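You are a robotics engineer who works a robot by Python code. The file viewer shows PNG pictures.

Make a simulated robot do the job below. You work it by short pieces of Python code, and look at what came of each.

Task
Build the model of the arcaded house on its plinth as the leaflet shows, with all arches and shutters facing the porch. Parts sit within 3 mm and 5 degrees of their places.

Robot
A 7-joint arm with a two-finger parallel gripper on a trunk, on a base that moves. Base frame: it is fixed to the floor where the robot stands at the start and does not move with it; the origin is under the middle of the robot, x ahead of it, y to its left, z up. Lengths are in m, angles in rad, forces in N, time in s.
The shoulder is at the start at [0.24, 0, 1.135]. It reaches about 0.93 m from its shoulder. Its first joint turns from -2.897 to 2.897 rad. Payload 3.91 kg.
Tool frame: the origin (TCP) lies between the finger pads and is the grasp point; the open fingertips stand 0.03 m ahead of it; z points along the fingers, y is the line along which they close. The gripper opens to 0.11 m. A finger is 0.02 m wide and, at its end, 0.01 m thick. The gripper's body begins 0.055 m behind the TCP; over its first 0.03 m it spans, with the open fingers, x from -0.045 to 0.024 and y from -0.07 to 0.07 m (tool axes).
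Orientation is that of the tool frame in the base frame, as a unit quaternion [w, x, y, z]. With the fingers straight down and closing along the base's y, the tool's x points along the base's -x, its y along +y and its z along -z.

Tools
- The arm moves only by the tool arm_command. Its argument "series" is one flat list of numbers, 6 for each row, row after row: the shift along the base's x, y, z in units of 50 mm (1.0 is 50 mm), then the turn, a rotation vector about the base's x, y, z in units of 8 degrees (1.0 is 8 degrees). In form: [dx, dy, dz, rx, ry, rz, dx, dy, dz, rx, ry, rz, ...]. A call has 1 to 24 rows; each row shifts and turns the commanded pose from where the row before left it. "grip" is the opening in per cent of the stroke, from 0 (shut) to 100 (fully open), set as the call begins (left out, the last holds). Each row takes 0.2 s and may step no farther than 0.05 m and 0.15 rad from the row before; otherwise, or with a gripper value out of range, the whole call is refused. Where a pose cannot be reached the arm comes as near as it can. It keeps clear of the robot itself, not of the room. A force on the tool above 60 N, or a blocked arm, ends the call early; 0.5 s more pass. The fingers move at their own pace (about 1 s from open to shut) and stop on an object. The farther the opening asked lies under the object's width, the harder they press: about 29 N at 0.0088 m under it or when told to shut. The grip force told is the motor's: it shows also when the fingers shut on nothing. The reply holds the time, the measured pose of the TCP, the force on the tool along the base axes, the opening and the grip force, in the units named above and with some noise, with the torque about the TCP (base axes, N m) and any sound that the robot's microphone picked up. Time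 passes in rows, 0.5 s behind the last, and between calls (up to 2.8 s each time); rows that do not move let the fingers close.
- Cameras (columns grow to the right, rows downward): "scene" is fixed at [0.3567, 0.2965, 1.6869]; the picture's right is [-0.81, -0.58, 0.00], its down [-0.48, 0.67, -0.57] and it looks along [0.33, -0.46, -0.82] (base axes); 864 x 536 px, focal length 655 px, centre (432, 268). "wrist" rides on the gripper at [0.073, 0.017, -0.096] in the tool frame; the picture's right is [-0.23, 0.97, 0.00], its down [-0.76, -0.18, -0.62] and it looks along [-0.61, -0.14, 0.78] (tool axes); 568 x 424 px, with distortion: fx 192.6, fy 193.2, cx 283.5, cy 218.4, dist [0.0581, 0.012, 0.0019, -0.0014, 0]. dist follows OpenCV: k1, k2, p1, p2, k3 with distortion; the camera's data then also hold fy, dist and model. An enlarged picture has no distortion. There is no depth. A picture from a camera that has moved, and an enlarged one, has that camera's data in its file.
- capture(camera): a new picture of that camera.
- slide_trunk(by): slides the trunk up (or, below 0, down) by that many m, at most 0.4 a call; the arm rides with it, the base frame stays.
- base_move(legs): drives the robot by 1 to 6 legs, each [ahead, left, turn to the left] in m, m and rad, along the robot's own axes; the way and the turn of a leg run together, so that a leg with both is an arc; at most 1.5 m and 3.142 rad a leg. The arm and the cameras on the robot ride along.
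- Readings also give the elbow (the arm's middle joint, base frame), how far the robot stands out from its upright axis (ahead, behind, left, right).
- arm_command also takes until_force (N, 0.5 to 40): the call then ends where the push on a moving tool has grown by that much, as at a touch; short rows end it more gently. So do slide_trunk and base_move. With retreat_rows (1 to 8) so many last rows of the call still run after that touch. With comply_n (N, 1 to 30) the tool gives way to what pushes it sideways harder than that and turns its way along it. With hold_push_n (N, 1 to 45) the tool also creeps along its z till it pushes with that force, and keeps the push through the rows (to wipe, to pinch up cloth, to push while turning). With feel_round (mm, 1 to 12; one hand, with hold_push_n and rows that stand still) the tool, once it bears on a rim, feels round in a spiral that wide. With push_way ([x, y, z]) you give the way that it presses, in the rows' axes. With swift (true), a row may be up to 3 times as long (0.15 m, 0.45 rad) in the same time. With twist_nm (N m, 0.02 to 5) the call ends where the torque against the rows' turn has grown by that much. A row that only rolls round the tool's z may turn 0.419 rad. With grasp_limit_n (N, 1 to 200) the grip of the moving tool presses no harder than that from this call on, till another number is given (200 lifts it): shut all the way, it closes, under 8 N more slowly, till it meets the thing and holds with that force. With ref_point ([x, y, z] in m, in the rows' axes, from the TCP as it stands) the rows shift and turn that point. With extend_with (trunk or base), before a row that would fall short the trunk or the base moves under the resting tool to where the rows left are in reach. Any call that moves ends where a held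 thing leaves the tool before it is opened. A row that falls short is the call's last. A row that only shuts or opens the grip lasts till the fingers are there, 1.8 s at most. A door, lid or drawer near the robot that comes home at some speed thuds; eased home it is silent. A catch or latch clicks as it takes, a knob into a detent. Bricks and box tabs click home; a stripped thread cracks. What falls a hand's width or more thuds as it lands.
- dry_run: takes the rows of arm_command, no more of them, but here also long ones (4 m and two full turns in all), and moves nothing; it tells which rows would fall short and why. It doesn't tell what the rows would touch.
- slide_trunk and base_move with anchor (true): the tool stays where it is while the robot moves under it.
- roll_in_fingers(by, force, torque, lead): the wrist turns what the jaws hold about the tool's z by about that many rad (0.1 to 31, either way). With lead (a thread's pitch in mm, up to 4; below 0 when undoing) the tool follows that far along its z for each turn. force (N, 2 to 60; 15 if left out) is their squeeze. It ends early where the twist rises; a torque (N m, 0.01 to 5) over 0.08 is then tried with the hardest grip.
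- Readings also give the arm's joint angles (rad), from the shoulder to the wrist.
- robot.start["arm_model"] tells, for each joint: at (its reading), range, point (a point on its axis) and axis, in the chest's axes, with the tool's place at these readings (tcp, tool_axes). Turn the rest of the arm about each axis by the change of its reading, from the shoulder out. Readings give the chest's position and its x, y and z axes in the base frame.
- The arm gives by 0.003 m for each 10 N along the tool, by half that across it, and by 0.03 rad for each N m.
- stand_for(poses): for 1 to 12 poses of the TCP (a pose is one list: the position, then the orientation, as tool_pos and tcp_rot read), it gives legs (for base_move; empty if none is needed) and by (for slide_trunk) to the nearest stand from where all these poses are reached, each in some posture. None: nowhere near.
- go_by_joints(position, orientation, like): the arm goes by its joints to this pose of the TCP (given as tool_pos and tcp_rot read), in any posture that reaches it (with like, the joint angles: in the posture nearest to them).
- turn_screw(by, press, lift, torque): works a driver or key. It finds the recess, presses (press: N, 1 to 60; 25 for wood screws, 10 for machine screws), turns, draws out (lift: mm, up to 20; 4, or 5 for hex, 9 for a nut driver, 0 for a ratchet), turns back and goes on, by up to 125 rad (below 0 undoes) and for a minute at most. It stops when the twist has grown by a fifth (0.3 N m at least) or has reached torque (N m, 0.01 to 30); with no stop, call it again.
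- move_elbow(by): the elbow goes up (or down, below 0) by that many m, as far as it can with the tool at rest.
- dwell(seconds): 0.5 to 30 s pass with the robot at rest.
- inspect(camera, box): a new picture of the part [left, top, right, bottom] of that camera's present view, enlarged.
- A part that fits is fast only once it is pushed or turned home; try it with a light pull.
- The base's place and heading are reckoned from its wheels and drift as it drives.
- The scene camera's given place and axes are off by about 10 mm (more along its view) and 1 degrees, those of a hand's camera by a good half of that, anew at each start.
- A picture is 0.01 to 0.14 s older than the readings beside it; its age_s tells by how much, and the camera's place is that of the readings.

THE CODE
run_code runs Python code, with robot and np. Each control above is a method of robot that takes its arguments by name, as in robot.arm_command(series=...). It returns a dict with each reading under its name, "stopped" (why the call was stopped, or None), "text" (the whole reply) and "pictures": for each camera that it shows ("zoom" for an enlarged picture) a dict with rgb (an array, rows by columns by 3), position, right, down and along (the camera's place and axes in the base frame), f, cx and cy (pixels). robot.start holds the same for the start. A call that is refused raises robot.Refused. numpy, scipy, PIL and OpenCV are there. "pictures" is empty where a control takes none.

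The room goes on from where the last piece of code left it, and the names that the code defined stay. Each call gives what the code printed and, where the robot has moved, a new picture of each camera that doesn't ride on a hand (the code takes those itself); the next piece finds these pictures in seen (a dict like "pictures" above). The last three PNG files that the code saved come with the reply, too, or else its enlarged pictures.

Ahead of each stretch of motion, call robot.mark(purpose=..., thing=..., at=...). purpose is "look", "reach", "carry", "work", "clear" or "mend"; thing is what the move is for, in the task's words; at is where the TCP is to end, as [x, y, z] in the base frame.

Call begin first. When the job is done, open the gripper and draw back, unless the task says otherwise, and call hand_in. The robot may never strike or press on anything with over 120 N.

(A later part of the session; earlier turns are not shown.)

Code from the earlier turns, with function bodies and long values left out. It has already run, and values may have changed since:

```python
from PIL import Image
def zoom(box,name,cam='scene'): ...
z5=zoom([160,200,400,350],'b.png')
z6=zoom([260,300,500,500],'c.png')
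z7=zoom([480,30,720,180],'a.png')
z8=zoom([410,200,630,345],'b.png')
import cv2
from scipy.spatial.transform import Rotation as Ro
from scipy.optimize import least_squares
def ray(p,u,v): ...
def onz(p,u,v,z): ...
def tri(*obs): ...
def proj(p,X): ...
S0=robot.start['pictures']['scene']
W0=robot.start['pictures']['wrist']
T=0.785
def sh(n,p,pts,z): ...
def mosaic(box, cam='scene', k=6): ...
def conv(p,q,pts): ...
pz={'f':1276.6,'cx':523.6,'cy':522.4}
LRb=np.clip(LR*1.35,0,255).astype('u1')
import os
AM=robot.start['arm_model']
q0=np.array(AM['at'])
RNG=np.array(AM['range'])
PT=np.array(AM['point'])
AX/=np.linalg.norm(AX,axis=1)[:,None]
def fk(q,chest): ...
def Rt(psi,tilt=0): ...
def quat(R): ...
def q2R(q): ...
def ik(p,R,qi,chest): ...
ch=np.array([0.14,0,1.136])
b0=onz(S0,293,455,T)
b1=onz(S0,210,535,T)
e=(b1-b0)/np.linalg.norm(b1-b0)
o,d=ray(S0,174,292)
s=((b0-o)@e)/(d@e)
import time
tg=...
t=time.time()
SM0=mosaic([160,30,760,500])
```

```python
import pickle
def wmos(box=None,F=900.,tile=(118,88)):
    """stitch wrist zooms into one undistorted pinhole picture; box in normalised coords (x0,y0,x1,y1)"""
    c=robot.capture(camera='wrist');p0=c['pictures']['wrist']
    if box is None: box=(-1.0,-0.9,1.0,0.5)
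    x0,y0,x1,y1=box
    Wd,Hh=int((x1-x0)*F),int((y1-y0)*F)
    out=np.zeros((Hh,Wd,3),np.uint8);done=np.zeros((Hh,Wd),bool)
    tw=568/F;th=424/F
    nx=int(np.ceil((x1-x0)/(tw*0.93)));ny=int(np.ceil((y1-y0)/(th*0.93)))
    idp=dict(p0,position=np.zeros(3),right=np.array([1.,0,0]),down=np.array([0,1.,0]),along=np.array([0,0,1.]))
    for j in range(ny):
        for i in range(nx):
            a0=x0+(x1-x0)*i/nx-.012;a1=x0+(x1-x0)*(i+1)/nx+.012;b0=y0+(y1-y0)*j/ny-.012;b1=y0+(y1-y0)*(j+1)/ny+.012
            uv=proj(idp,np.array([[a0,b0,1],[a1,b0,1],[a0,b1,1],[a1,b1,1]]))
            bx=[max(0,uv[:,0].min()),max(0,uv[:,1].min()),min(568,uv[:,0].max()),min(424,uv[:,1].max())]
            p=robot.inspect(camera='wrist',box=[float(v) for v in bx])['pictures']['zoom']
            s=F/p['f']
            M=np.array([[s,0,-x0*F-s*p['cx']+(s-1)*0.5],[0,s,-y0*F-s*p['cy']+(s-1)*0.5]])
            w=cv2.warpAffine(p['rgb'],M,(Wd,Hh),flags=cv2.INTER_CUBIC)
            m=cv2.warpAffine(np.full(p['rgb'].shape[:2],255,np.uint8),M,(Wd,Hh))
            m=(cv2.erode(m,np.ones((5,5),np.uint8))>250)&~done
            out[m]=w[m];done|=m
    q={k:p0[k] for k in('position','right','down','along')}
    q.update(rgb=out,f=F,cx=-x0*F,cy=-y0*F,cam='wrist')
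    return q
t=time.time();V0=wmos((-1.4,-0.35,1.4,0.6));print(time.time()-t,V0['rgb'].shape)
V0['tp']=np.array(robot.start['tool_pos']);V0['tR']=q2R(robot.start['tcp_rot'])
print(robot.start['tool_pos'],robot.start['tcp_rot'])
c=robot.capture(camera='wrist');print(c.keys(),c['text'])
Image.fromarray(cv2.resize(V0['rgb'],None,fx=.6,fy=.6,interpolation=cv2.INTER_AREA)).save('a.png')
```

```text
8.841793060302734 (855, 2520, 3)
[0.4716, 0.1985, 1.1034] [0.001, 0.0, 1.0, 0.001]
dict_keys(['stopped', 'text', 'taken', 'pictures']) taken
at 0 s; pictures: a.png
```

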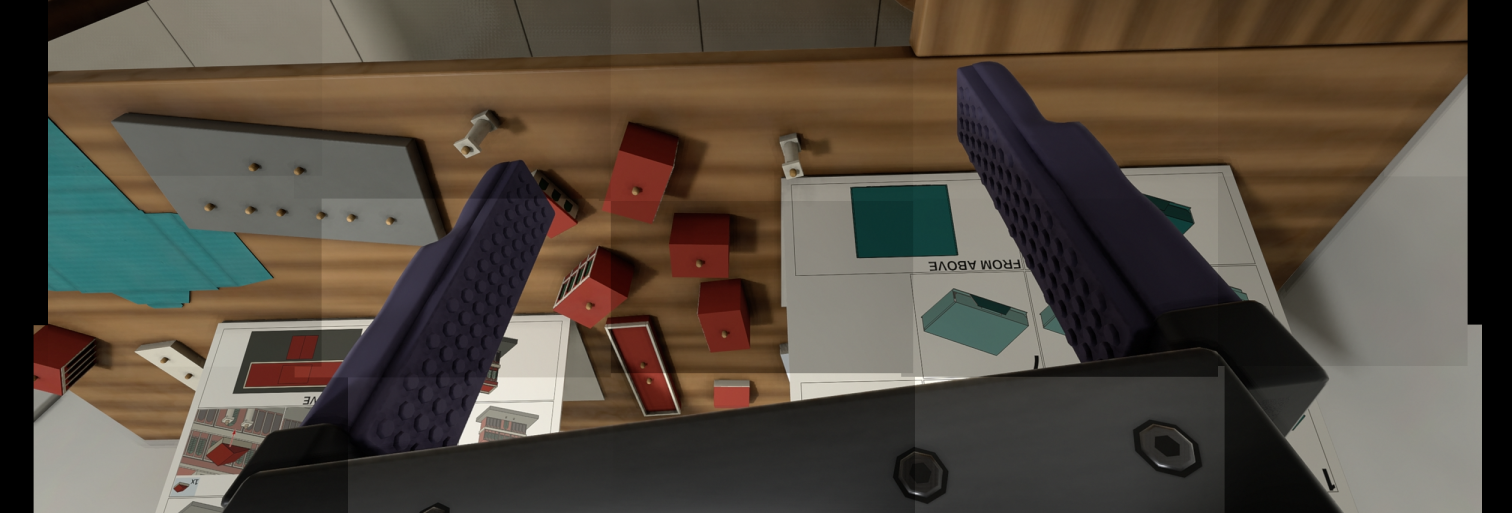

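```python
robot.mark(purpose='reach',thing='ground-floor arcade wing',at=[0.755,-0.737,0.83])
r=robot.base_move(legs=[[0.06,-0.27,0]]);print(r['text'])
LAST=r
V1=wmos((-1.4,-0.5,1.4,0.6));V1['tp']=np.array(r['tool_pos']);V1['tR']=q2R(r['tcp_rot'])
Image.fromarray(cv2.resize(V1['rgb'],None,fx=.6,fy=.6,interpolation=cv2.INTER_AREA)).save('a.png')
```

```text
time: 2.8
tool_pos: [0.5329, -0.0673, 1.1041]
tcp_rot: [0.0, 0.002, 1.0, 0.0]
force: [-0.2, 0.0, -0.4]
wrist_torque: [0.0, -0.01, 0.02]
gripper_width: 0.11
finger_force: 0.0
joint angles: [-1.798, 1.557, 0.993, 2.321, 1.162, 1.993, 2.534]
elbow: [0.2485, 0.0911, 1.1479]
trunk travel left (down, up): [-0.65, 0.032]
robot x, y, heading: [0.06, -0.2635, -0.004]
stands out: [0.522, 0.34, 0.427, 0.34]
chest position: [0.1999, -0.2663, 1.1353]
chest axes: [[1.0, -0.0039, 0.0], [0.0039, 1.0, -0.0003], [0.0, 0.0003, 1.0]]
at 3 s; pictures: scene, a.png
```

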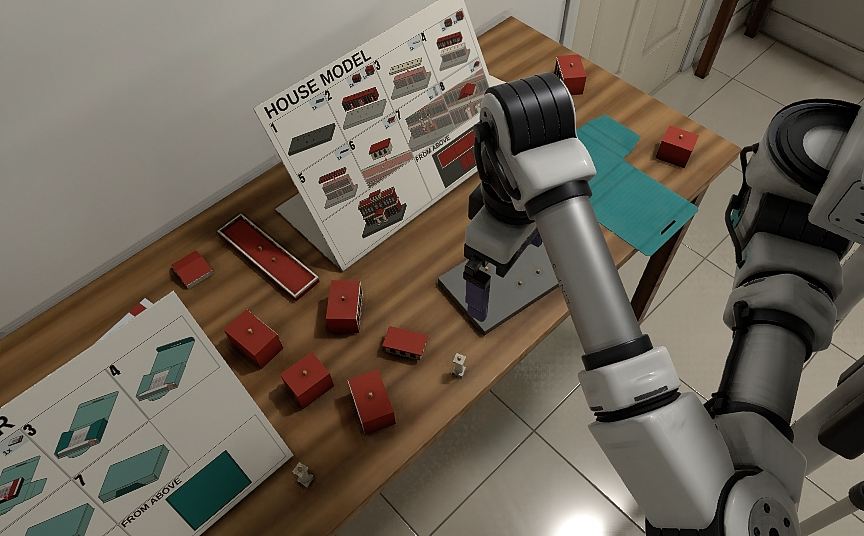

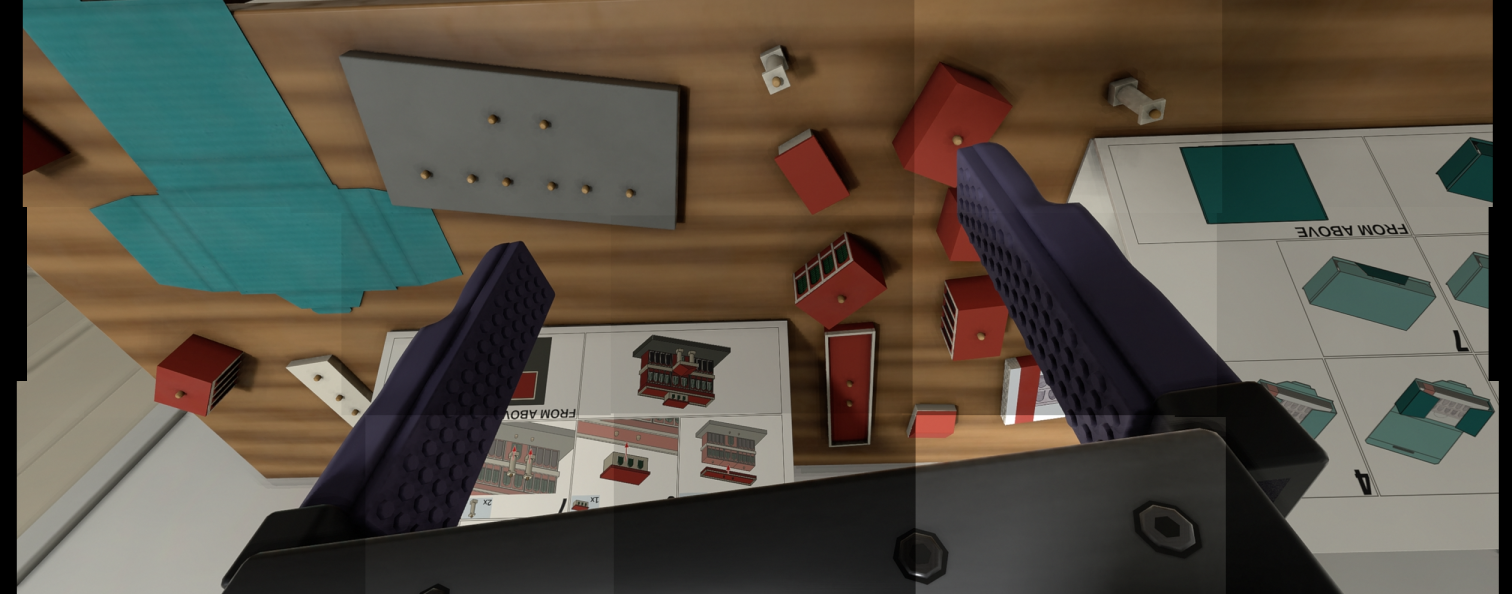

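```python
for i in range(4):
    p=robot.capture(camera='wrist')['pictures']['wrist'];print(p['position'],p['right'],p['along'])
for V in (V0,V1):
    print(V['tR'].T@(V['position']-V['tp']),V['tR'].T@np.c_[V['right'],V['down'],V['along']])
print([k for k in robot.start.keys()], LAST['tool_pos'])
SM1=mosaic([270,320,490,500])
Image.fromarray(SM1['rgb']).save('a.png')
Image.fromarray(cv2.resize(V1['rgb'][350:750,1280:1760],None,fx=2,fy=2,interpolation=cv2.INTER_CUBIC)).save('b.png')
```

```text
[ 0.4583 -0.0515  1.2008] [ 0.2325  0.9725 -0.0015] [ 0.6058 -0.146  -0.7821]
[ 0.4583 -0.0515  1.2008] [ 0.2325  0.9725 -0.0015] [ 0.6058 -0.146  -0.7821]
[ 0.4583 -0.0515  1.2008] [ 0.2325  0.9725 -0.0015] [ 0.6058 -0.146  -0.7821]
[ 0.4583 -0.0515  1.2008] [ 0.2325  0.9725 -0.0015] [ 0.6058 -0.146  -0.7821]
[ 0.0731  0.019  -0.0962] [[-0.2267 -0.7631 -0.6051]
 [ 0.9739 -0.1762 -0.1427]
 [ 0.0023 -0.6217  0.7832]]
[ 0.0747  0.0155 -0.0967] [[-0.2286 -0.7616 -0.6064]
 [ 0.9734 -0.178  -0.1436]
 [ 0.0015 -0.6231  0.7821]]
['stopped', 'text', 'time', 'tool_pos', 'tcp_rot', 'force', 'wrist_torque', 'gripper_width', 'finger_force', 'joint angles', 'elbow', 'trunk travel left (down, up)', 'robot x, y, heading', 'stands out', 'chest position', 'chest axes', 'pictures', 'arm_model'] [0.5329, -0.0673, 1.1041]
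at 3 s; pictures: a.png, b.png
```

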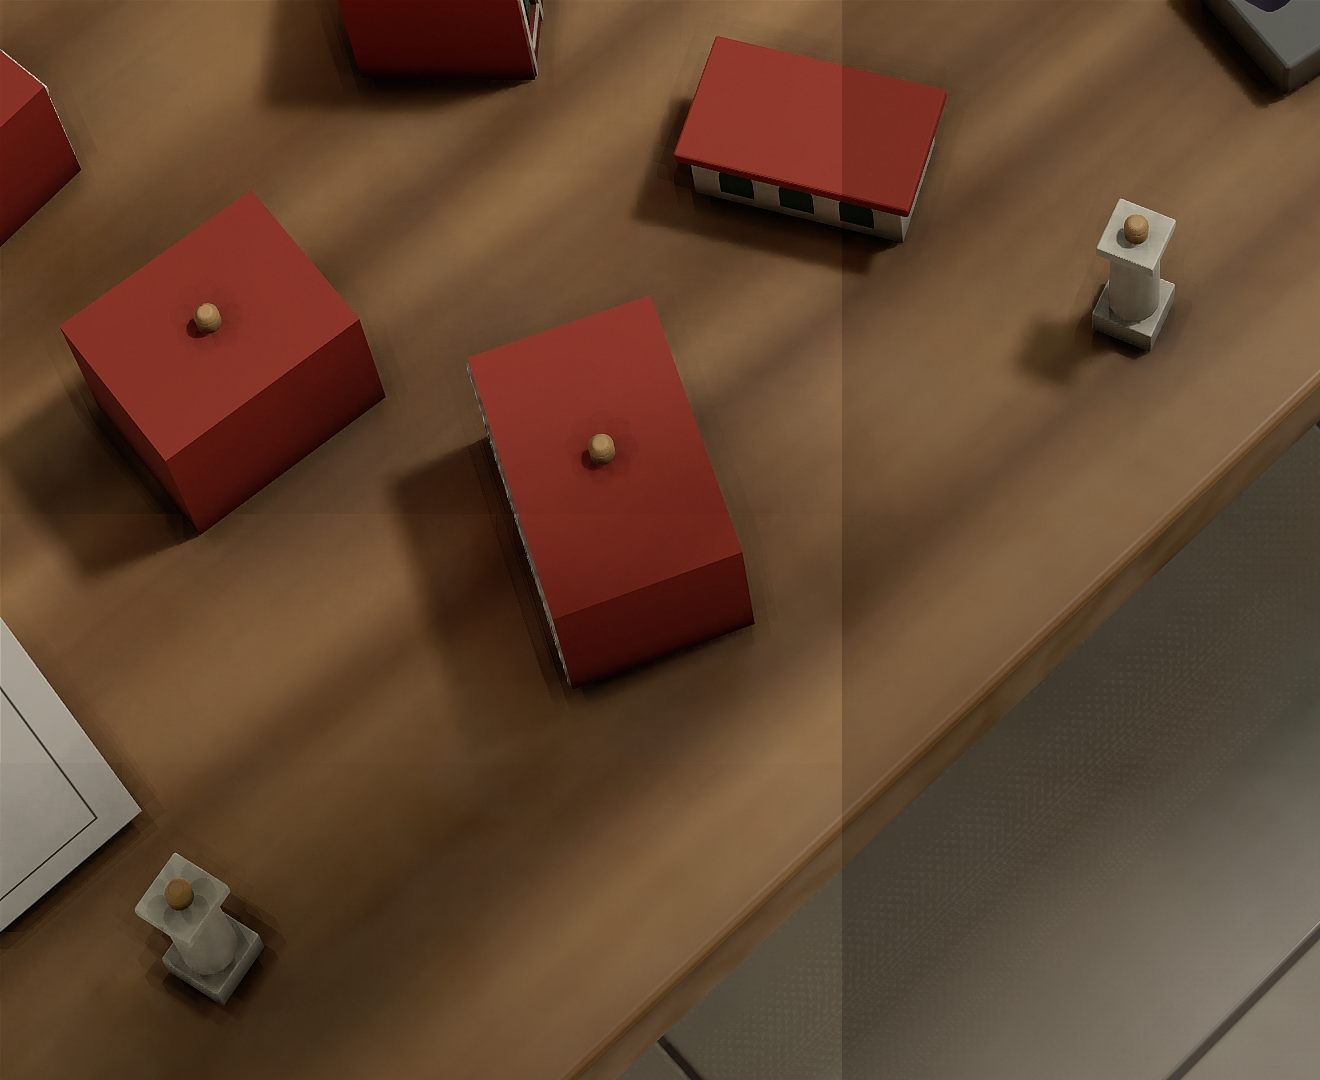

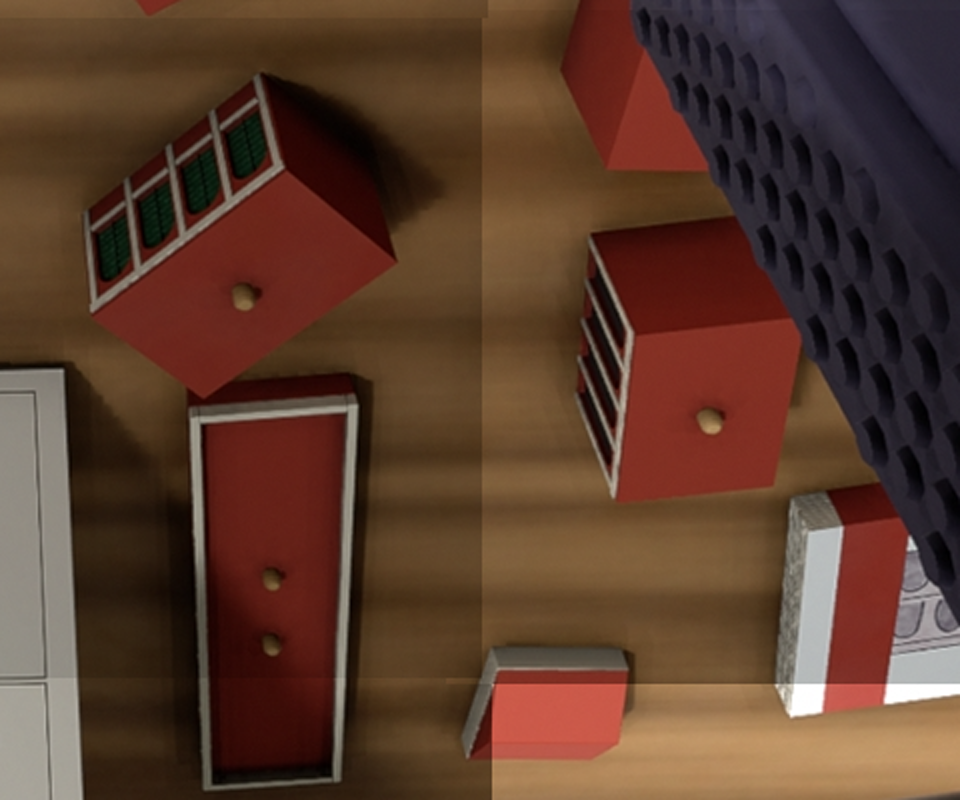

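```python
from scipy.spatial.transform import Slerp
from scipy.interpolate import PchipInterpolator
CMD={'p':np.array([0.5323,-0.0675,1.1045]),'psi':179.75,'tilt':0.}
LOG=[]
def rows_for(wps,vmax=0.04,wmax=0.135,start=None,blend=0.03):
    """wps: list of (xyz,psi[,tilt]); corners rounded, eased ends"""
    s=start or CMD
    P=[np.r_[s['p'],s['psi'],s['tilt']]]+[np.r_[w[0],w[1],(w[2] if len(w)>2 else 0.)] for w in wps]
    P=np.array(P,float)
    def cost(a,b): 
        d=b-a;return max(np.linalg.norm(d[:3])/vmax,np.radians(np.hypot(d[3],d[4]))/wmax,1e-6)
    dense=[P[0]]
    for i in range(1,len(P)):
        if i<len(P)-1:
            l0=np.linalg.norm(P[i,:3]-P[i-1,:3])+1e-9;l1=np.linalg.norm(P[i+1,:3]-P[i,:3])+1e-9
            a=P[i]+(P[i-1]-P[i])*min(.45,blend/l0);b=P[i]+(P[i+1]-P[i])*min(.45,blend/l1)
            for t in np.linspace(0,1,12): dense.append((1-t)**2*a+2*t*(1-t)*P[i]+t*t*b)
        else: dense.append(P[i])
    dense=np.array(dense);c=np.r_[0,np.cumsum([cost(dense[i],dense[i+1]) for i in range(len(dense)-1)])]
    n=max(2,int(np.ceil(c[-1]+1.4)))
    w=np.ones(n);w[0]=.5;w[-1]=.35
    if n>3: w[-2]=.75
    tt=np.r_[0,np.cumsum(w)]/w.sum()*c[-1]
    Q=np.array([np.interp(tt,c,dense[:,k]) for k in range(5)]).T
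    rows=[]
    for a,b in zip(Q[:-1],Q[1:]):
        rv=Ro.from_matrix(Rt(b[3],b[4])@Rt(a[3],a[4]).T).as_rotvec()
        rows.append(np.r_[(b[:3]-a[:3])/0.05,np.degrees(rv)/8])
    return np.array(rows),Q
def dry(wps,**k):
    rows,Q=rows_for(wps,**k)
    while len(rows)>24:
        m=len(rows)//2*2;rows=np.r_[rows[:m:2]+rows[1:m:2],rows[m:]]
    print(robot.dry_run(series=rows.ravel().tolist())['text'])
def brief(r):
    print('t',r['time'],'stop',r['stopped'],'pos',r['tool_pos'],'rot',r['tcp_rot'],'F',r['force'],'Tq',r['wrist_torque'],'w',r['gripper_width'],r['finger_force'],'q',r['joint angles'],'chest z',r['chest position'][2])
    ex=[l for l in r['text'].split('\n') if l.split(':')[0] not in ('time','tool_pos','tcp_rot','force','wrist_torque','gripper_width','finger_force','joint angles','elbow','trunk travel left (down, up)','robot x, y, heading','stands out','chest position','chest axes')]
    if ex: print('   ',ex)
def go(wps,grip=None,vmax=0.04,wmax=0.135,blend=0.03,**kw):
    global LAST
    rows,Q=rows_for(wps,vmax,wmax,blend=blend)
    i=0
    while i<len(rows):
        j=min(len(rows),i+24)
        if 0<len(rows)-j<5: j=len(rows)-5
        a=dict(kw)
        if grip is not None and i==0: a['grip']=grip
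        r=robot.arm_command(series=rows[i:j].ravel().tolist(),**a);LAST=r
        CMD.update(p=Q[j,:3].copy(),psi=Q[j,3],tilt=Q[j,4]);i=j
        LOG.append((dict(CMD),{k:v for k,v in r.items() if k!='pictures'}))
        if r['stopped']: break
    brief(r);print('   cmd',CMD['p'],round(CMD['psi'],2),CMD['tilt'])
    return r
dry([([.60,-.33,1.01],160),([.735,-.71,.95],130),([.755,-.737,.83],130)])
print(len(rows_for([([.60,-.33,1.01],160)])[0]))
```

```text
every row is in reach
9
at 3 s; pictures: scene
```

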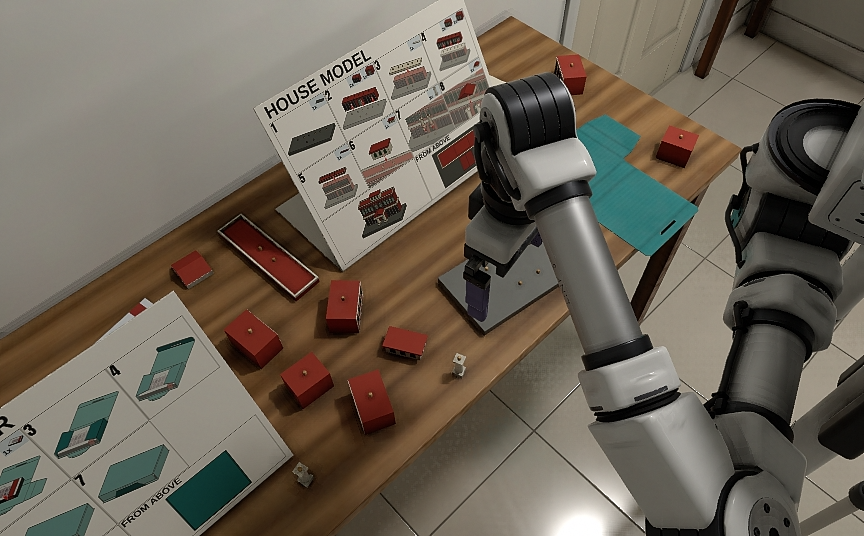

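```python
r=go([([.615,-.33,1.0],160)])
def view(box=(-1.3,-1.0,1.3,0.5),F=900.,name='a.png',sc=.55):
    V=wmos(box,F);V['tp']=np.array(LAST['tool_pos']);V['tR']=q2R(LAST['tcp_rot']);V['cmd']=dict(CMD);V['q']=LAST['joint angles'];V['chest']=LAST['chest position']
    Rc=Rt(CMD['psi'],CMD['tilt'])
    print('cam in cmd frame',Rc.T@(V['position']-CMD['p']),(Rc.T@np.c_[V['right'],V['down'],V['along']]).ravel())
    print('cam in read frame',V['tR'].T@(V['position']-V['tp']))
    if name: Image.fromarray(cv2.resize(V['rgb'],None,fx=sc,fy=sc,interpolation=cv2.INTER_AREA)).save(name)
    return V
V2=view()
```

```text
t 5.0 stop None pos [0.6161, -0.3333, 1.001] rot [0.001, 0.174, 0.985, 0.002] F [-0.2, -1.8, -0.3] Tq [0.01, -0.01, -0.01] w 0.11 0.1 q [-1.033, 1.826, 1.429, 2.388, 1.295, 1.484, 2.126] chest z 1.133
    ["joints allow a turn about the tool's z of: [0.873, -5.236]"]
   cmd [ 0.615 -0.33   1.   ] 160.0 0.0
cam in cmd frame [ 0.0712  0.0142 -0.0971] [-0.2254 -0.7624 -0.6066  0.9742 -0.1779 -0.1385 -0.0023 -0.6222  0.7828]
cam in read frame [ 0.0733  0.0173 -0.0961]
at 5 s; pictures: scene, a.png
```

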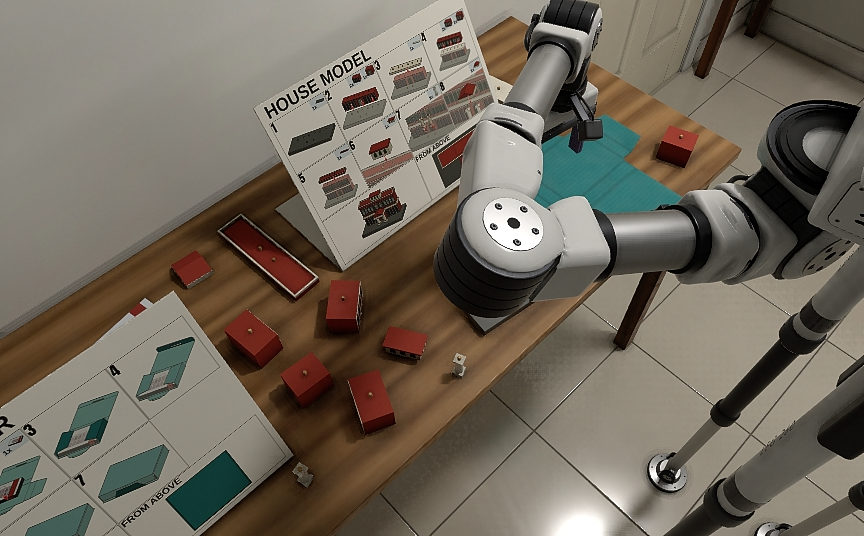

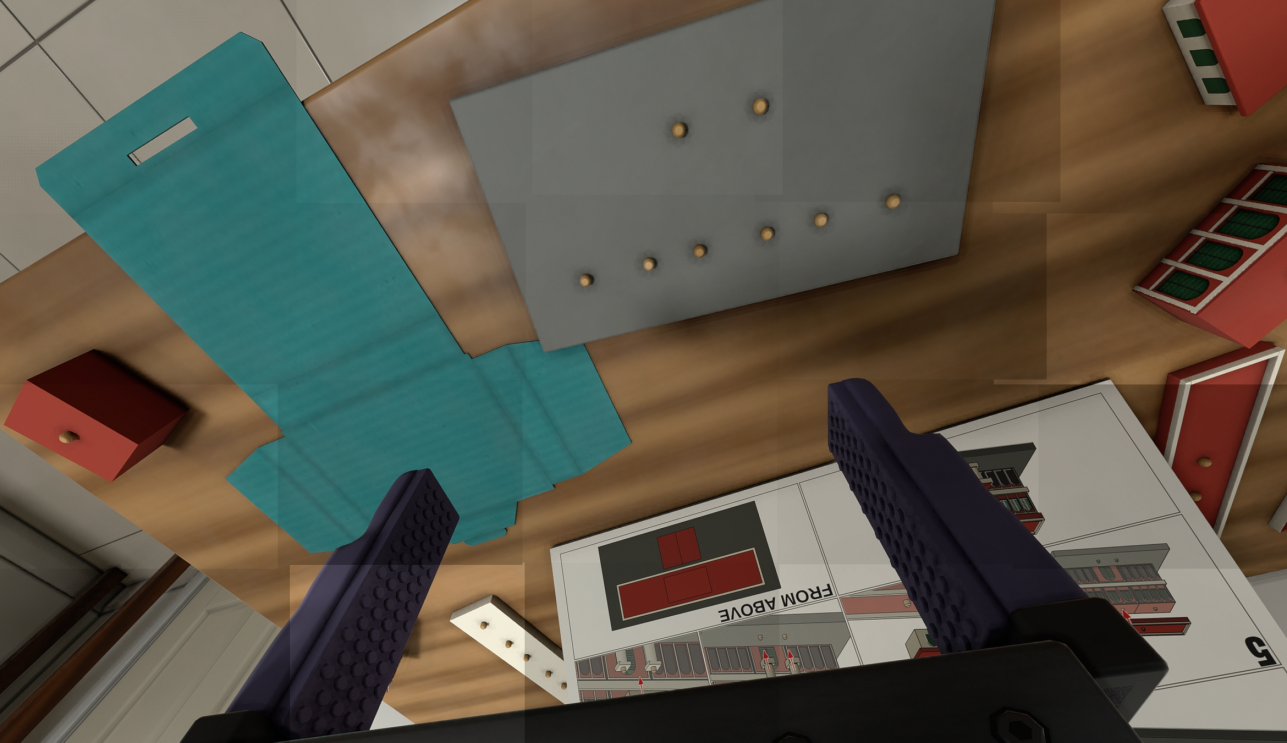

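```python
r=go([([.69,-.62,.97],137),([.75,-.73,.915],130)],grip=75,blend=0.06)
V3=view()
```

```text
t 8.0 stop None pos [0.7503, -0.7315, 0.9152] rot [0.001, 0.421, 0.907, 0.002] F [-0.1, 0.2, -0.3] Tq [0.04, -0.01, 0.01] w 0.0831 0.0 q [0.237, 1.637, 1.71, 1.129, 1.454, 1.475, 2.649] chest z 1.133
    ["joints allow a turn about the tool's z of: [0.349, -5.934]"]
   cmd [ 0.75  -0.73   0.915] 130.0 0.0
cam in cmd frame [ 0.0711  0.0156 -0.0974] [-0.2236 -0.7626 -0.6069  0.9747 -0.1764 -0.1373 -0.0023 -0.6223  0.7828]
cam in read frame [ 0.0723  0.0171 -0.0971]
at 8 s; pictures: scene, a.png
```

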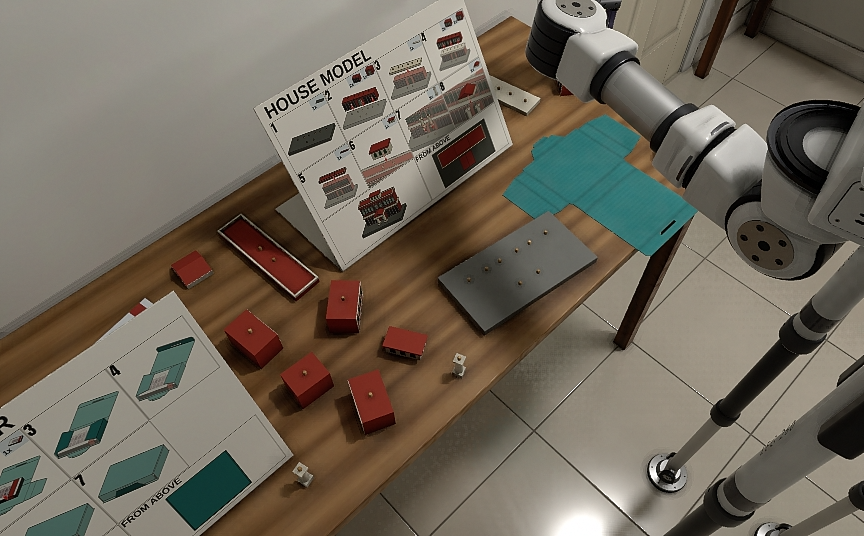

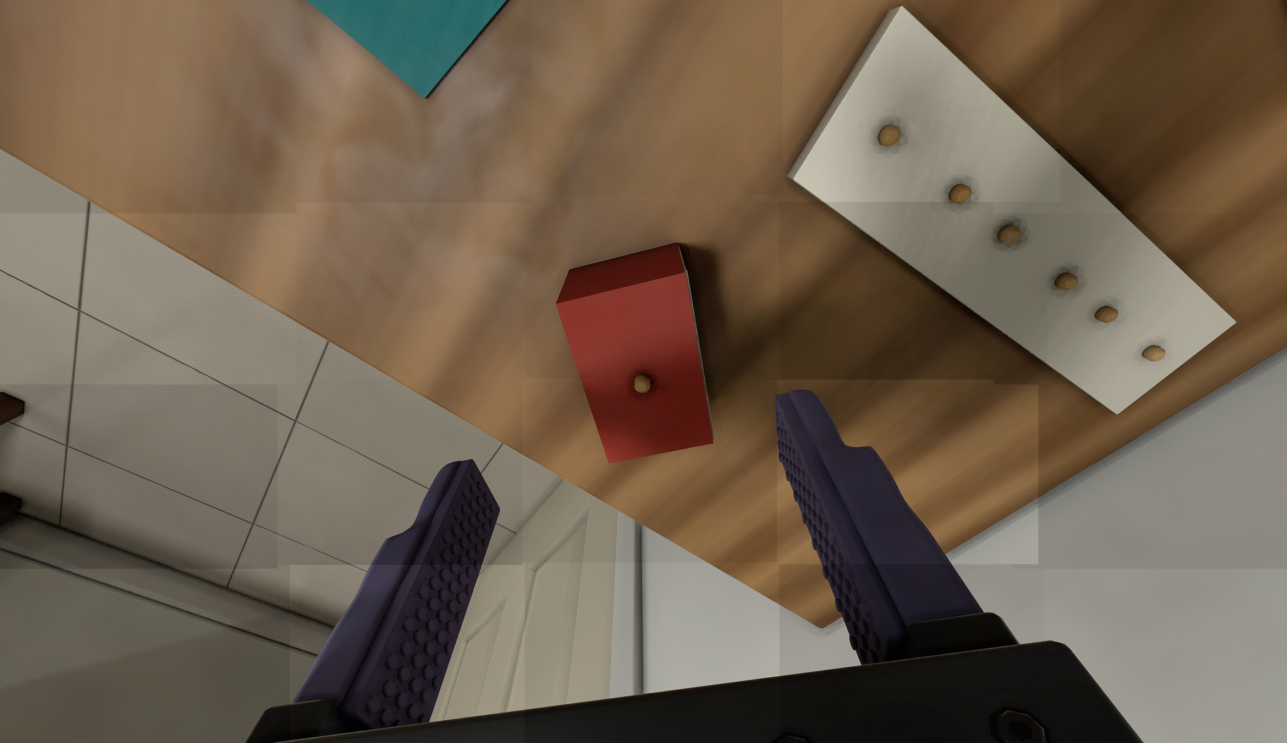

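```python
PAR={};PRI={}
def par(n,v,s=None):
    PAR[n]=np.atleast_1d(np.array(v,float))
    if s is not None: PRI[n]=(PAR[n].copy(),np.ones_like(PAR[n])*np.array(s,float))
    else: PRI.pop(n,None)
par('he',np.zeros(6),[.006]*3+[.011]*3);par('sc',np.zeros(6),[.015]*3+[.02]*3);par('T',.785,.05)
VIEWS={}
def addview(n,V,st=.0007,sr=.002):
    VIEWS[n]=V
    if V.get('cam')=='wrist': par('v_'+n,np.zeros(6),[st]*3+[sr]*3)
def campose(n,P=None):
    P=P or PAR;V=VIEWS[n];R=np.c_[V['right'],V['down'],V['along']];u,_,vt=np.linalg.svd(R);R=u@vt;p=np.array(V['position'])
    if V.get('cam')=='wrist':
        h=P['he'];d=P['v_'+n]
        Rv=Ro.from_rotvec(d[3:]).as_matrix()
        return p+Rv@R@h[:3]+d[:3],Rv@R@Ro.from_rotvec(h[3:]).as_matrix()
    h=P[V.get('sc','sc')];return p+h[:3],Ro.from_rotvec(h[3:]).as_matrix()@R
def cview(n):
    p,R=campose(n);V=dict(VIEWS[n]);V.update(position=p,right=R[:,0],down=R[:,1],along=R[:,2]);return V
def pj(n,X,P=None,cp=None):
    p,R=cp or campose(n,P);V=VIEWS[n];c=(np.atleast_2d(X)-p)@R
    return np.c_[V['cx']+V['f']*c[:,0]/c[:,2],V['cy']+V['f']*c[:,1]/c[:,2]]
# dims: L,W,H
for n,v in dict(plinth=[.24,.1225,.015],wing=[.068,.046,.05],uwing=[.068,.046,.05],mid=[.055,.046,.05],mid2=[.055,.046,.05],slab=[.2,.051,.011],roof=[.2,.051,.017],dormer=[.061,.035,.028],porch=[.055,.047,.009],col=[.016,.016,.05]).items(): par('d_'+n,v,.01)
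OBJ={}
def addobj(n,kind,x,y,yaw):
    OBJ[n]=dict(kind=kind,mode='table');par('o_'+n,[x,y,np.radians(yaw)],[.05,.05,.5])
addobj('plinth','plinth',.597,-.284,251.4);addobj('R1','wing',.755,-.737,130);addobj('R2','mid',.495,-.674,8.4);addobj('slab','slab',.877,-.64,180)
addobj('A','uwing',.77,-.052,305);addobj('B','wing',.846,.07,356);addobj('C','mid2',.736,.074,77);addobj('D','uwing',.64,.03,195)
addobj('roof','roof',.951,-.063,173.7);addobj('dormer','dormer',.66,-.06,201);addobj('porch','porch',1.036,.028,167)
def Rz(a): return np.array([[np.cos(a),-np.sin(a),0],[np.sin(a),np.cos(a),0],[0,0,1]])
def objpose(n,P=None):
    P=P or PAR;o=OBJ[n];v=P['o_'+n]
    if o['mode']=='table': return np.array([v[0],v[1],P['T'][0]]),Rz(v[2])
    if o['mode']=='free': return v[:3],Ro.from_rotvec([v[4],v[5],0]).as_matrix()@Rz(v[3])
def corner(n,c,P=None):
    P=P or PAR;t,R=objpose(n,P);d=P['d_'+OBJ[n]['kind']]
    return t+(np.array(c,float)*d*[.5,.5,1])@R.T
addview('S',SM0);addview('S1',SM1);addview('V0',V0,.005,.008);addview('V1',V1,.002,.003);addview('V2',V2);addview('V3',V3)
PTS=[]
def pts(view,obj,sc,lst,src=None):
    for c,uv in lst:
        uv=conv(src,VIEWS[view],[uv])[0] if src is not None else np.array(uv)/sc
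        PTS.append((view,obj,c,uv))
pts('S','plinth',1,[((-1,1,1),(128,288)),((1,1,1),(538,41)),((1,-1,1),(719,213)),((-1,-1,1),(301,486)),((-1,-1,0),(303,502))],z8)
pts('V0','plinth',.6,[((1,-1,1),(113,121)),((-1,1,1),(424,246)),((1,1,1),(190,228))])
pts('V1','plinth',.6,[((1,-1,1),(341,57)),((-1,-1,1),(680,91)),((-1,1,1),(675,229)),((1,1,1),(391,204))])
pts('V2','plinth',.55,[((1,-1,1),(450,101)),((-1,1,1),(959,254)),((1,1,1),(544,351))])
pts('V3','R1',.55,[((1,1,1),(557,302)),((1,-1,1),(685,272)),((-1,-1,1),(713,442)),((-1,1,1),(609,463)),((1,1,0),(570,269)),((1,-1,0),(680,243))])
pts('S','R1',1,[((-1,-1,1),(278,94)),((-1,1,1),(357,87)),((1,1,1),(384,167)),((1,-1,1),(301,172)),((1,1,0),(371,230)),((1,-1,0),(291,236))],z7)
pts('V1','R1',.6,[((1,1,1),(155,369)),((1,-1,1),(212,385)),((-1,-1,1),(206,415)),((-1,1,1),(156,400)),((1,1,0),(194,334))])
pts('V3','slab',.55,[((1,-1,1),(902,6)),((1,1,1),(793,179)),((-1,1,1),(1117,414)),((-1,-1,1),(1236,322))])
pts('S','slab',1,[((1,1,1),(219,244)),((1,-1,1),(170,294)),((1,-1,0),(168,308))],z7)
pts('V2','slab',.55,[((1,1,1),(450,618)),((1,-1,1),(492,600))])
pts('S','R2',1,[((1,-1,1),(681,341)),((-1,-1,1),(786,375)),((-1,1,1),(761,433)),((1,1,1),(652,397)),((-1,1,0),(735,492)),((1,1,0),(632,456))],z7)
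pts('V2','R2',.55,[((-1,-1,1),(4,424)),((1,-1,1),(113,480)),((1,1,1),(136,445)),((-1,1,1),(26,381)),((-1,1,0),(94,349)),((1,1,0),(188,409))])
pts('S','roof',1,[((-1,-1,1),(209,111)),((-1,1,1),(292,49)),((1,1,1),(571,277)),((1,-1,1),(487,347)),((1,-1,0),(490,360))],z5)
pts('V1','roof',.6,[((-1,-1,1),(871,444)),((-1,1,1),(829,446)),((1,1,1),(825,331)),((1,-1,1),(875,327))])
pts('S','A',1,[((1,1,1),(614,287)),((1,-1,1),(718,289)),((-1,-1,1),(706,425)),((-1,1,1),(597,423)),((-1,-1,0),(715,475)),((-1,1,0),(609,473))],z5)
pts('V1','A',.6,[((1,1,1),(829,329)),((1,-1,1),(795,303)),((-1,-1,1),(853,261)),((-1,1,1),(887,289))])
pts('S','B',1,[((1,1,1),(15,79)),((1,-1,1),(77,27)),((-1,-1,1),(158,92)),((-1,1,1),(95,150)),((-1,1,0),(114,184)),((-1,-1,0),(172,129))],z6)
pts('V1','B',.6,[((1,1,1),(1000,356)),((1,-1,1),(953,360)),((-1,-1,1),(958,310))])
pts('S1','C',1,[((1,-1,1),(62,329)),((-1,-1,1),(251,192)),((-1,1,1),(360,319)),((1,1,1),(167,459)),((1,1,0),(200,533)),((-1,1,0),(384,397))])
pts('V0','C',.6,[((1,-1,1),(730,277)),((-1,-1,1),(672,277)),((-1,1,1),(670,244)),((1,1,1),(731,245))])
pts('S1','D',1,[((-1,-1,1),(470,358)),((-1,1,1),(650,296)),((1,1,1),(742,552)),((1,-1,1),(555,618)),((1,1,0),(753,623)),((1,-1,0),(574,686))])
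pts('V1','D',.6,[((-1,1,1),(892,143)),((1,1,1),(946,87)),((1,-1,1),(1000,126))])
pts('S1','dormer',1,[((-1,1,1),(716,37)),((1,1,1),(947,92)),((1,-1,1),(910,210)),((-1,-1,1),(675,155))])
pts('V1','dormer',.6,[((-1,1,1),(813,213)),((1,1,1),(775,158)),((1,-1,1),(812,138)),((-1,-1,1),(849,193))])
pts('S','porch',1,[((-1,-1,1),(42,234)),((-1,1,1),(132,180)),((1,1,1),(190,250)),((1,-1,1),(99,306)),((1,-1,0),(103,318))],z5)
def solve(resf,names,loss='soft_l1',verbose=True):
    sizes=[len(PAR[n]) for n in names];idx=np.r_[0,np.cumsum(sizes)]
    def unpack(x):
        P=dict(PAR)
        for i,n in enumerate(names): P[n]=x[idx[i]:idx[i+1]]
        return P
    def f(x):
        P=unpack(x);r=resf(P)
        if loss: r=np.sign(r)*np.sqrt(np.log1p(r*r/4)*4) if loss=='cauchy' else np.sign(r)*np.sqrt(2*(np.sqrt(1+r*r)-1))
        return np.r_[r,np.concatenate([(P[n]-PRI[n][0])/PRI[n][1] for n in names if n in PRI])]
    s=least_squares(f,np.concatenate([PAR[n] for n in names]),x_scale=0.001,max_nfev=40)
    PAR.update(unpack(s.x))
    try: C=np.sqrt(np.diag(np.linalg.inv(s.jac.T@s.jac)))
    except: C=np.zeros(len(s.x))
    if verbose:
        for i,n in enumerate(names):
            v=PAR[n].copy()
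            print(n,(v*1000).round(1),'+-',(C[idx[i]:idx[i+1]]*1000).round(1),('yaw %.2f'%np.degrees(v[2 if len(v)==3 else 3]) if n.startswith('o_') else ''))
    return s
def res_pts(P):
    cp={n:campose(n,P) for n in VIEWS}
    return np.concatenate([(pj(v,corner(o,c,P),cp=cp[v])[0]-uv)/2.0 for v,o,c,uv in PTS])
s=solve(res_pts,list(PAR))
rr=res_pts(PAR).reshape(-1,2)*2
for (v,o,c,uv),e in zip(PTS,rr):
    if np.hypot(*e)>4: print(v,o,c,e)
print(np.sqrt((rr**2).mean()))
```

```text
he [-3.6 -5.1 -2.3  1.3  3.3  3.9] +- [4.2 4.6 5.1 3.2 3.7 4.5] 
sc [  5.8   2.2   7.9  10.7  -4.2 -14.9] +- [6.1 5.9 6.7 2.6 3.5 5.1] 
T [790.8] +- [5.9] 
d_plinth [237.5 122.4  14.3] +- [1.4 0.8 1.1] 
d_wing [68.1 45.4 44.4] +- [0.6 0.4 0.6] 
d_uwing [68.7 45.6 43.4] +- [0.6 0.4 0.8] 
d_mid [55.2 44.7 44. ] +- [0.5 0.8 0.6] 
d_mid2 [55.1 44.5 44.9] +- [0.5 0.6 1.1] 
d_slab [201.1  51.4   8.5] +- [1.8 0.5 0.9] 
d_roof [201.6  50.9  11. ] +- [1.5 0.6 1.1] 
d_dormer [61.  34.2 24.3] +- [0.6 0.5 1.7] 
d_porch [53.3 47.4  9. ] +- [0.8 0.6 1.2] 
d_col [16. 16. 50.] +- [10. 10. 10.] 
o_plinth [ 596.8 -274.1 4366.9] +- [4.3 4.2 5.4] yaw 250.20
o_R1 [ 749.  -735.3 2265.6] +- [4.5 4.3 7. ] yaw 129.81
o_R2 [ 490.3 -668.9  111.9] +- [3.4 3.4 8.9] yaw 6.41
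o_slab [ 871.8 -633.7 3108.7] +- [5.2 4.8 5.8] yaw 178.11
o_A [ 781.7  -52.2 5294.7] +- [5.6 5.3 7.7] yaw 303.37
o_B [ 859.4   70.8 6190.6] +- [6.3 6.  7.6] yaw 354.70
o_C [ 747.3   76.8 1315.5] +- [5.9 5.6 8. ] yaw 75.38
o_D [ 650.    49.2 2532.8] +- [5.4 5.2 7.8] yaw 145.12
o_roof [ 960.4  -62.7 3014.8] +- [6.4 6.  5.8] yaw 172.74
o_dormer [ 667.6  -56.1 3485.6] +- [5.2 4.9 8.9] yaw 199.71
o_porch [1045.7   28.5 2888.2] +- [7.1 6.6 9.7] yaw 165.48
v_V0 [ 1.2 -1.2  0.8 -0.   1.2 -4. ] +- [3.5 2.8 2.8 4.2 5.5 4.1] 
v_V1 [-0.3  0.3  1.3  3.2  2.  -0. ] +- [1.4 1.4 1.3 2.1 2.4 1.9] 
v_V2 [-0.1 -0.2 -0.  -1.8 -0.9  0.1] +- [0.6 0.6 0.6 1.7 1.8 1.7] 
v_V3 [ 0.1  0.1 -0.2  0.5  0.2  0.1] +- [0.7 0.7 0.6 1.9 1.9 1.9] 
S plinth (-1, -1, 0) [-6.4553  1.3139]
V0 plinth (-1, 1, 1) [29.0118  0.6394]
V1 plinth (-1, -1, 1) [-4.9548  2.0045]
V1 R1 (1, 1, 1) [ 5.4635 -5.4304]
S R2 (1, 1, 1) [ 4.1963 -2.3941]
V1 roof (1, -1, 1) [-2.1715  3.3852]
S B (1, -1, 1) [-1.2801 -4.5287]
V1 D (-1, 1, 1) [16.379 41.88 ]
V1 D (1, 1, 1) [13.8244 -6.1607]
V1 D (1, -1, 1) [ 15.6334 -31.893 ]
4.65612793187817
at 8 s; pictures: none, as the robot has not moved
```

```python
def crop(V,box,k=3,name=None,gam=1.0):
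    x0,y0,x1,y1=box;im=V['rgb'][y0:y1,x0:x1]
    im=cv2.resize(im,None,fx=k,fy=k,interpolation=cv2.INTER_CUBIC)
    if gam!=1: im=((im/255.)**gam*255).astype('u1')
    if name: Image.fromarray(im).save(name)
    return im
a=np.hstack([crop(V3,(720,800,940,1020),3,gam=.6),crop(V3,(1390,680,1610,900),3,gam=.6)])
b=np.hstack([crop(V2,(640,810,860,1030),3,gam=.6),crop(V2,(1480,660,1700,880),3,gam=.6)])
Image.fromarray(np.vstack([a,b])).save('a.png')
for n,w in (('V3',.0831),('V2',.11)):
    V=VIEWS[n];Rc=V['tR']
    X=np.array([[x,y*w/2,.03] for y in(-1,1) for x in (-.01,.01)])@Rc.T+V['tp']
    print(n,proj(V,X))
```

```text
V3 [[ 952.4398  865.1041]
 [ 906.2685  768.0025]
 [1434.0629  771.8812]
 [1427.4562  657.7018]]
V2 [[ 879.6718  887.399 ]
 [ 828.3316  793.0949]
 [1518.7641  765.8064]
 [1520.1246  649.1862]]
at 8 s; pictures: a.png
```

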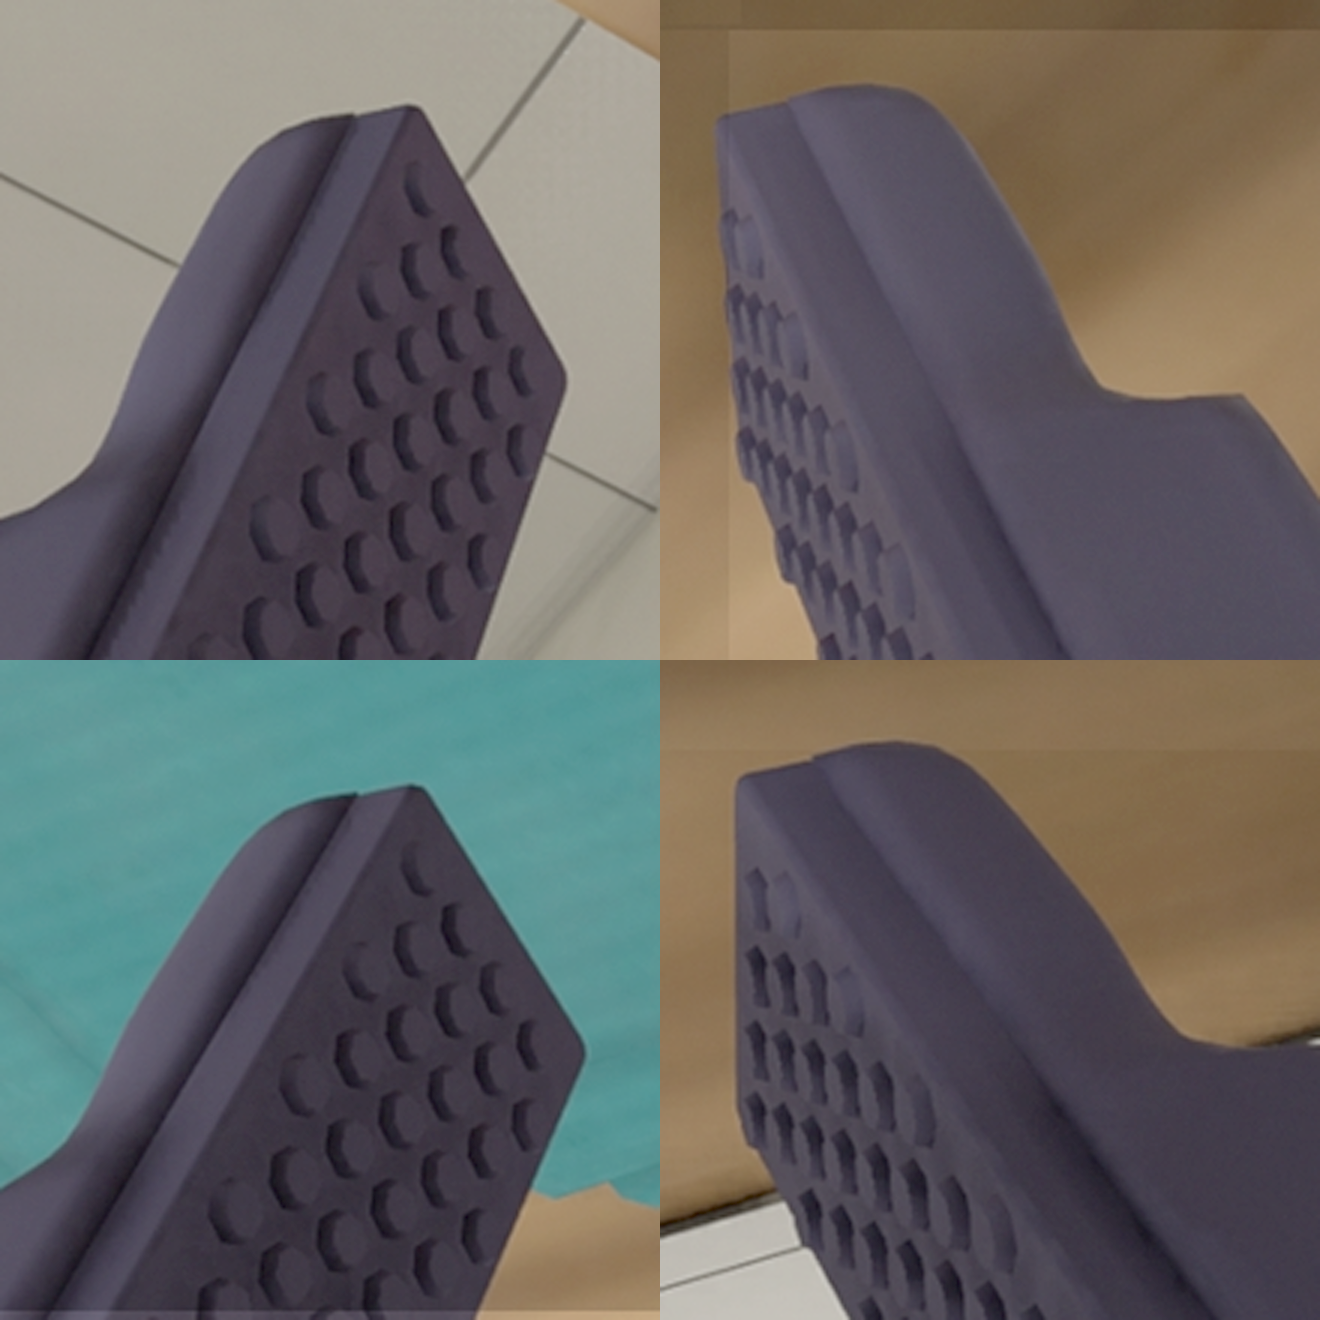

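```python
CAMP=np.array([0.0733,0.0173,-0.0964]);CAMR=np.array([[-0.2269,-0.7625,-0.6059],[0.9739,-0.1775,-0.1413],[0.0,-0.6223,0.7828]])
u_,_,vt=np.linalg.svd(CAMR);CAMR=u_@vt
FING=[(.0831,-1,1,(859,834)),(.0831,-1,-1,(910,926.7)),(.0831,1,1,(1409,719.3)),(.11,-1,1,(780.7,850.7)),(.11,-1,-1,(836.3,940.7)),(.11,1,1,(1505.7,699.3)),(.11,1,-1,(1505.7,811.7))]
par('fing',[.01,.03,.0005,0],[.003,.02,.001,.001]) # half width, tip z, pad recess, x centre
def camtool(P=None):
    P=P or PAR;h=P['he'];return CAMP+CAMR@h[:3],CAMR@Ro.from_rotvec(h[3:]).as_matrix()
def res_fing(P):
    p,R=camtool(P);g=P['fing'];out=[]
    for w,sy,sx,uv in FING:
        c=(np.array([sx*g[0]+g[3],sy*(w/2+g[2]),g[1]])-p)@R
        out+=[(1170+900*c[0]/c[2]-uv[0])/1.5,(900+900*c[1]/c[2]-uv[1])/1.5]
    return np.array(out)
PTS=[p for p in PTS if not (p[0]=='V1' and p[1]=='D') and not (p[0]=='V0' and p[2]==(-1,1,1) and p[1]=='plinth')]
s=solve(lambda P:np.r_[res_pts(P),res_fing(P)],list(PAR))
print(res_fing(PAR)*1.5,camtool()[0])
```

```text
he [ 4.2 -4.4 -0.5 -2.5  3.4  5.7] +- [0.5 3.5 4.3 3.1 2.4 1.6] 
sc [  6.   12.5  10.3  10.2  -9.8 -15.1] +- [3.6 2.6 6.3 2.5 3.3 2.1] 
T [788.2] +- [5.6] 
d_plinth [239.3 123.5  14. ] +- [1.  0.6 1. ] 
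d_wing [68.9 45.9 44.4] +- [0.5 0.3 0.5] 
d_uwing [69.5 45.8 43.9] +- [0.5 0.4 0.8] 
d_mid [55.5 45.  44.3] +- [0.4 0.8 0.6] 
d_mid2 [55.5 45.  44.7] +- [0.4 0.6 1.2] 
d_slab [203.3  51.8   8.4] +- [1.4 0.4 0.9] 
d_roof [204.4  51.5  10.8] +- [1.2 0.6 1. ] 
d_dormer [61.6 34.6 22.5] +- [0.6 0.5 1.7] 
d_porch [54.1 47.9  9.1] +- [0.8 0.6 1.2] 
d_col [16. 16. 50.] +- [10. 10. 10.] 
o_plinth [ 603.8 -268.7 4365.9] +- [1.3 1.  2.6] yaw 250.15
o_R1 [ 757.3 -734.6 2262.9] +- [1.2 1.5 4.9] yaw 129.66
o_R2 [ 496.1 -665.8  107.7] +- [1.1 1.6 7.3] yaw 6.17
o_slab [ 881.5 -632.2 3107.8] +- [1.6 1.4 3.2] yaw 178.06
o_A [ 790.1  -45.5 5293.3] +- [1.9 1.4 6.3] yaw 303.28
o_B [ 868.9   78.3 6188.2] +- [2.3 1.7 5.8] yaw 354.56
o_C [ 755.6   84.6 1314.3] +- [2.1 1.7 6.5] yaw 75.31
o_D [ 657.1   57.4 2532.8] +- [1.9 1.6 5.8] yaw 145.12
o_roof [ 971.4  -56.6 3013.1] +- [2.5 1.6 3.4] yaw 172.64
o_dormer [ 675.7  -49.9 3484.1] +- [1.9 1.4 7.5] yaw 199.62
o_porch [1057.7   35.5 2887.4] +- [3.  1.9 8.5] yaw 165.44
v_V0 [ 0.6 -0.2  1.6  0.7  1.  -1.2] +- [3.5 2.8 2.8 4.2 5.5 4. ] 
v_V1 [ 0.9 -0.1  0.5  1.9  0.9  0.7] +- [1.3 1.4 1.3 2.1 2.4 1.7] 
v_V2 [-0.1 -0.1  0.  -1.8 -0.7  0.3] +- [0.6 0.6 0.6 1.7 1.8 1.6] 
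v_V3 [-0.   0.1 -0.1  0.5  0.5  0. ] +- [0.7 0.7 0.6 1.9 1.9 1.9] 
fing [ 9.7 22.   0.7  0. ] +- [0.1 5.5 0.5 1. ] 
[ 0.4182 -0.0203 -0.1293 -0.3282 -0.0814  0.1827 -0.3161 -0.2523 -0.0096 -0.2443  0.0026  0.0162  0.2689  0.5733] [ 0.076   0.0222 -0.094 ]
at 8 s; pictures: none, as the robot has not moved
```

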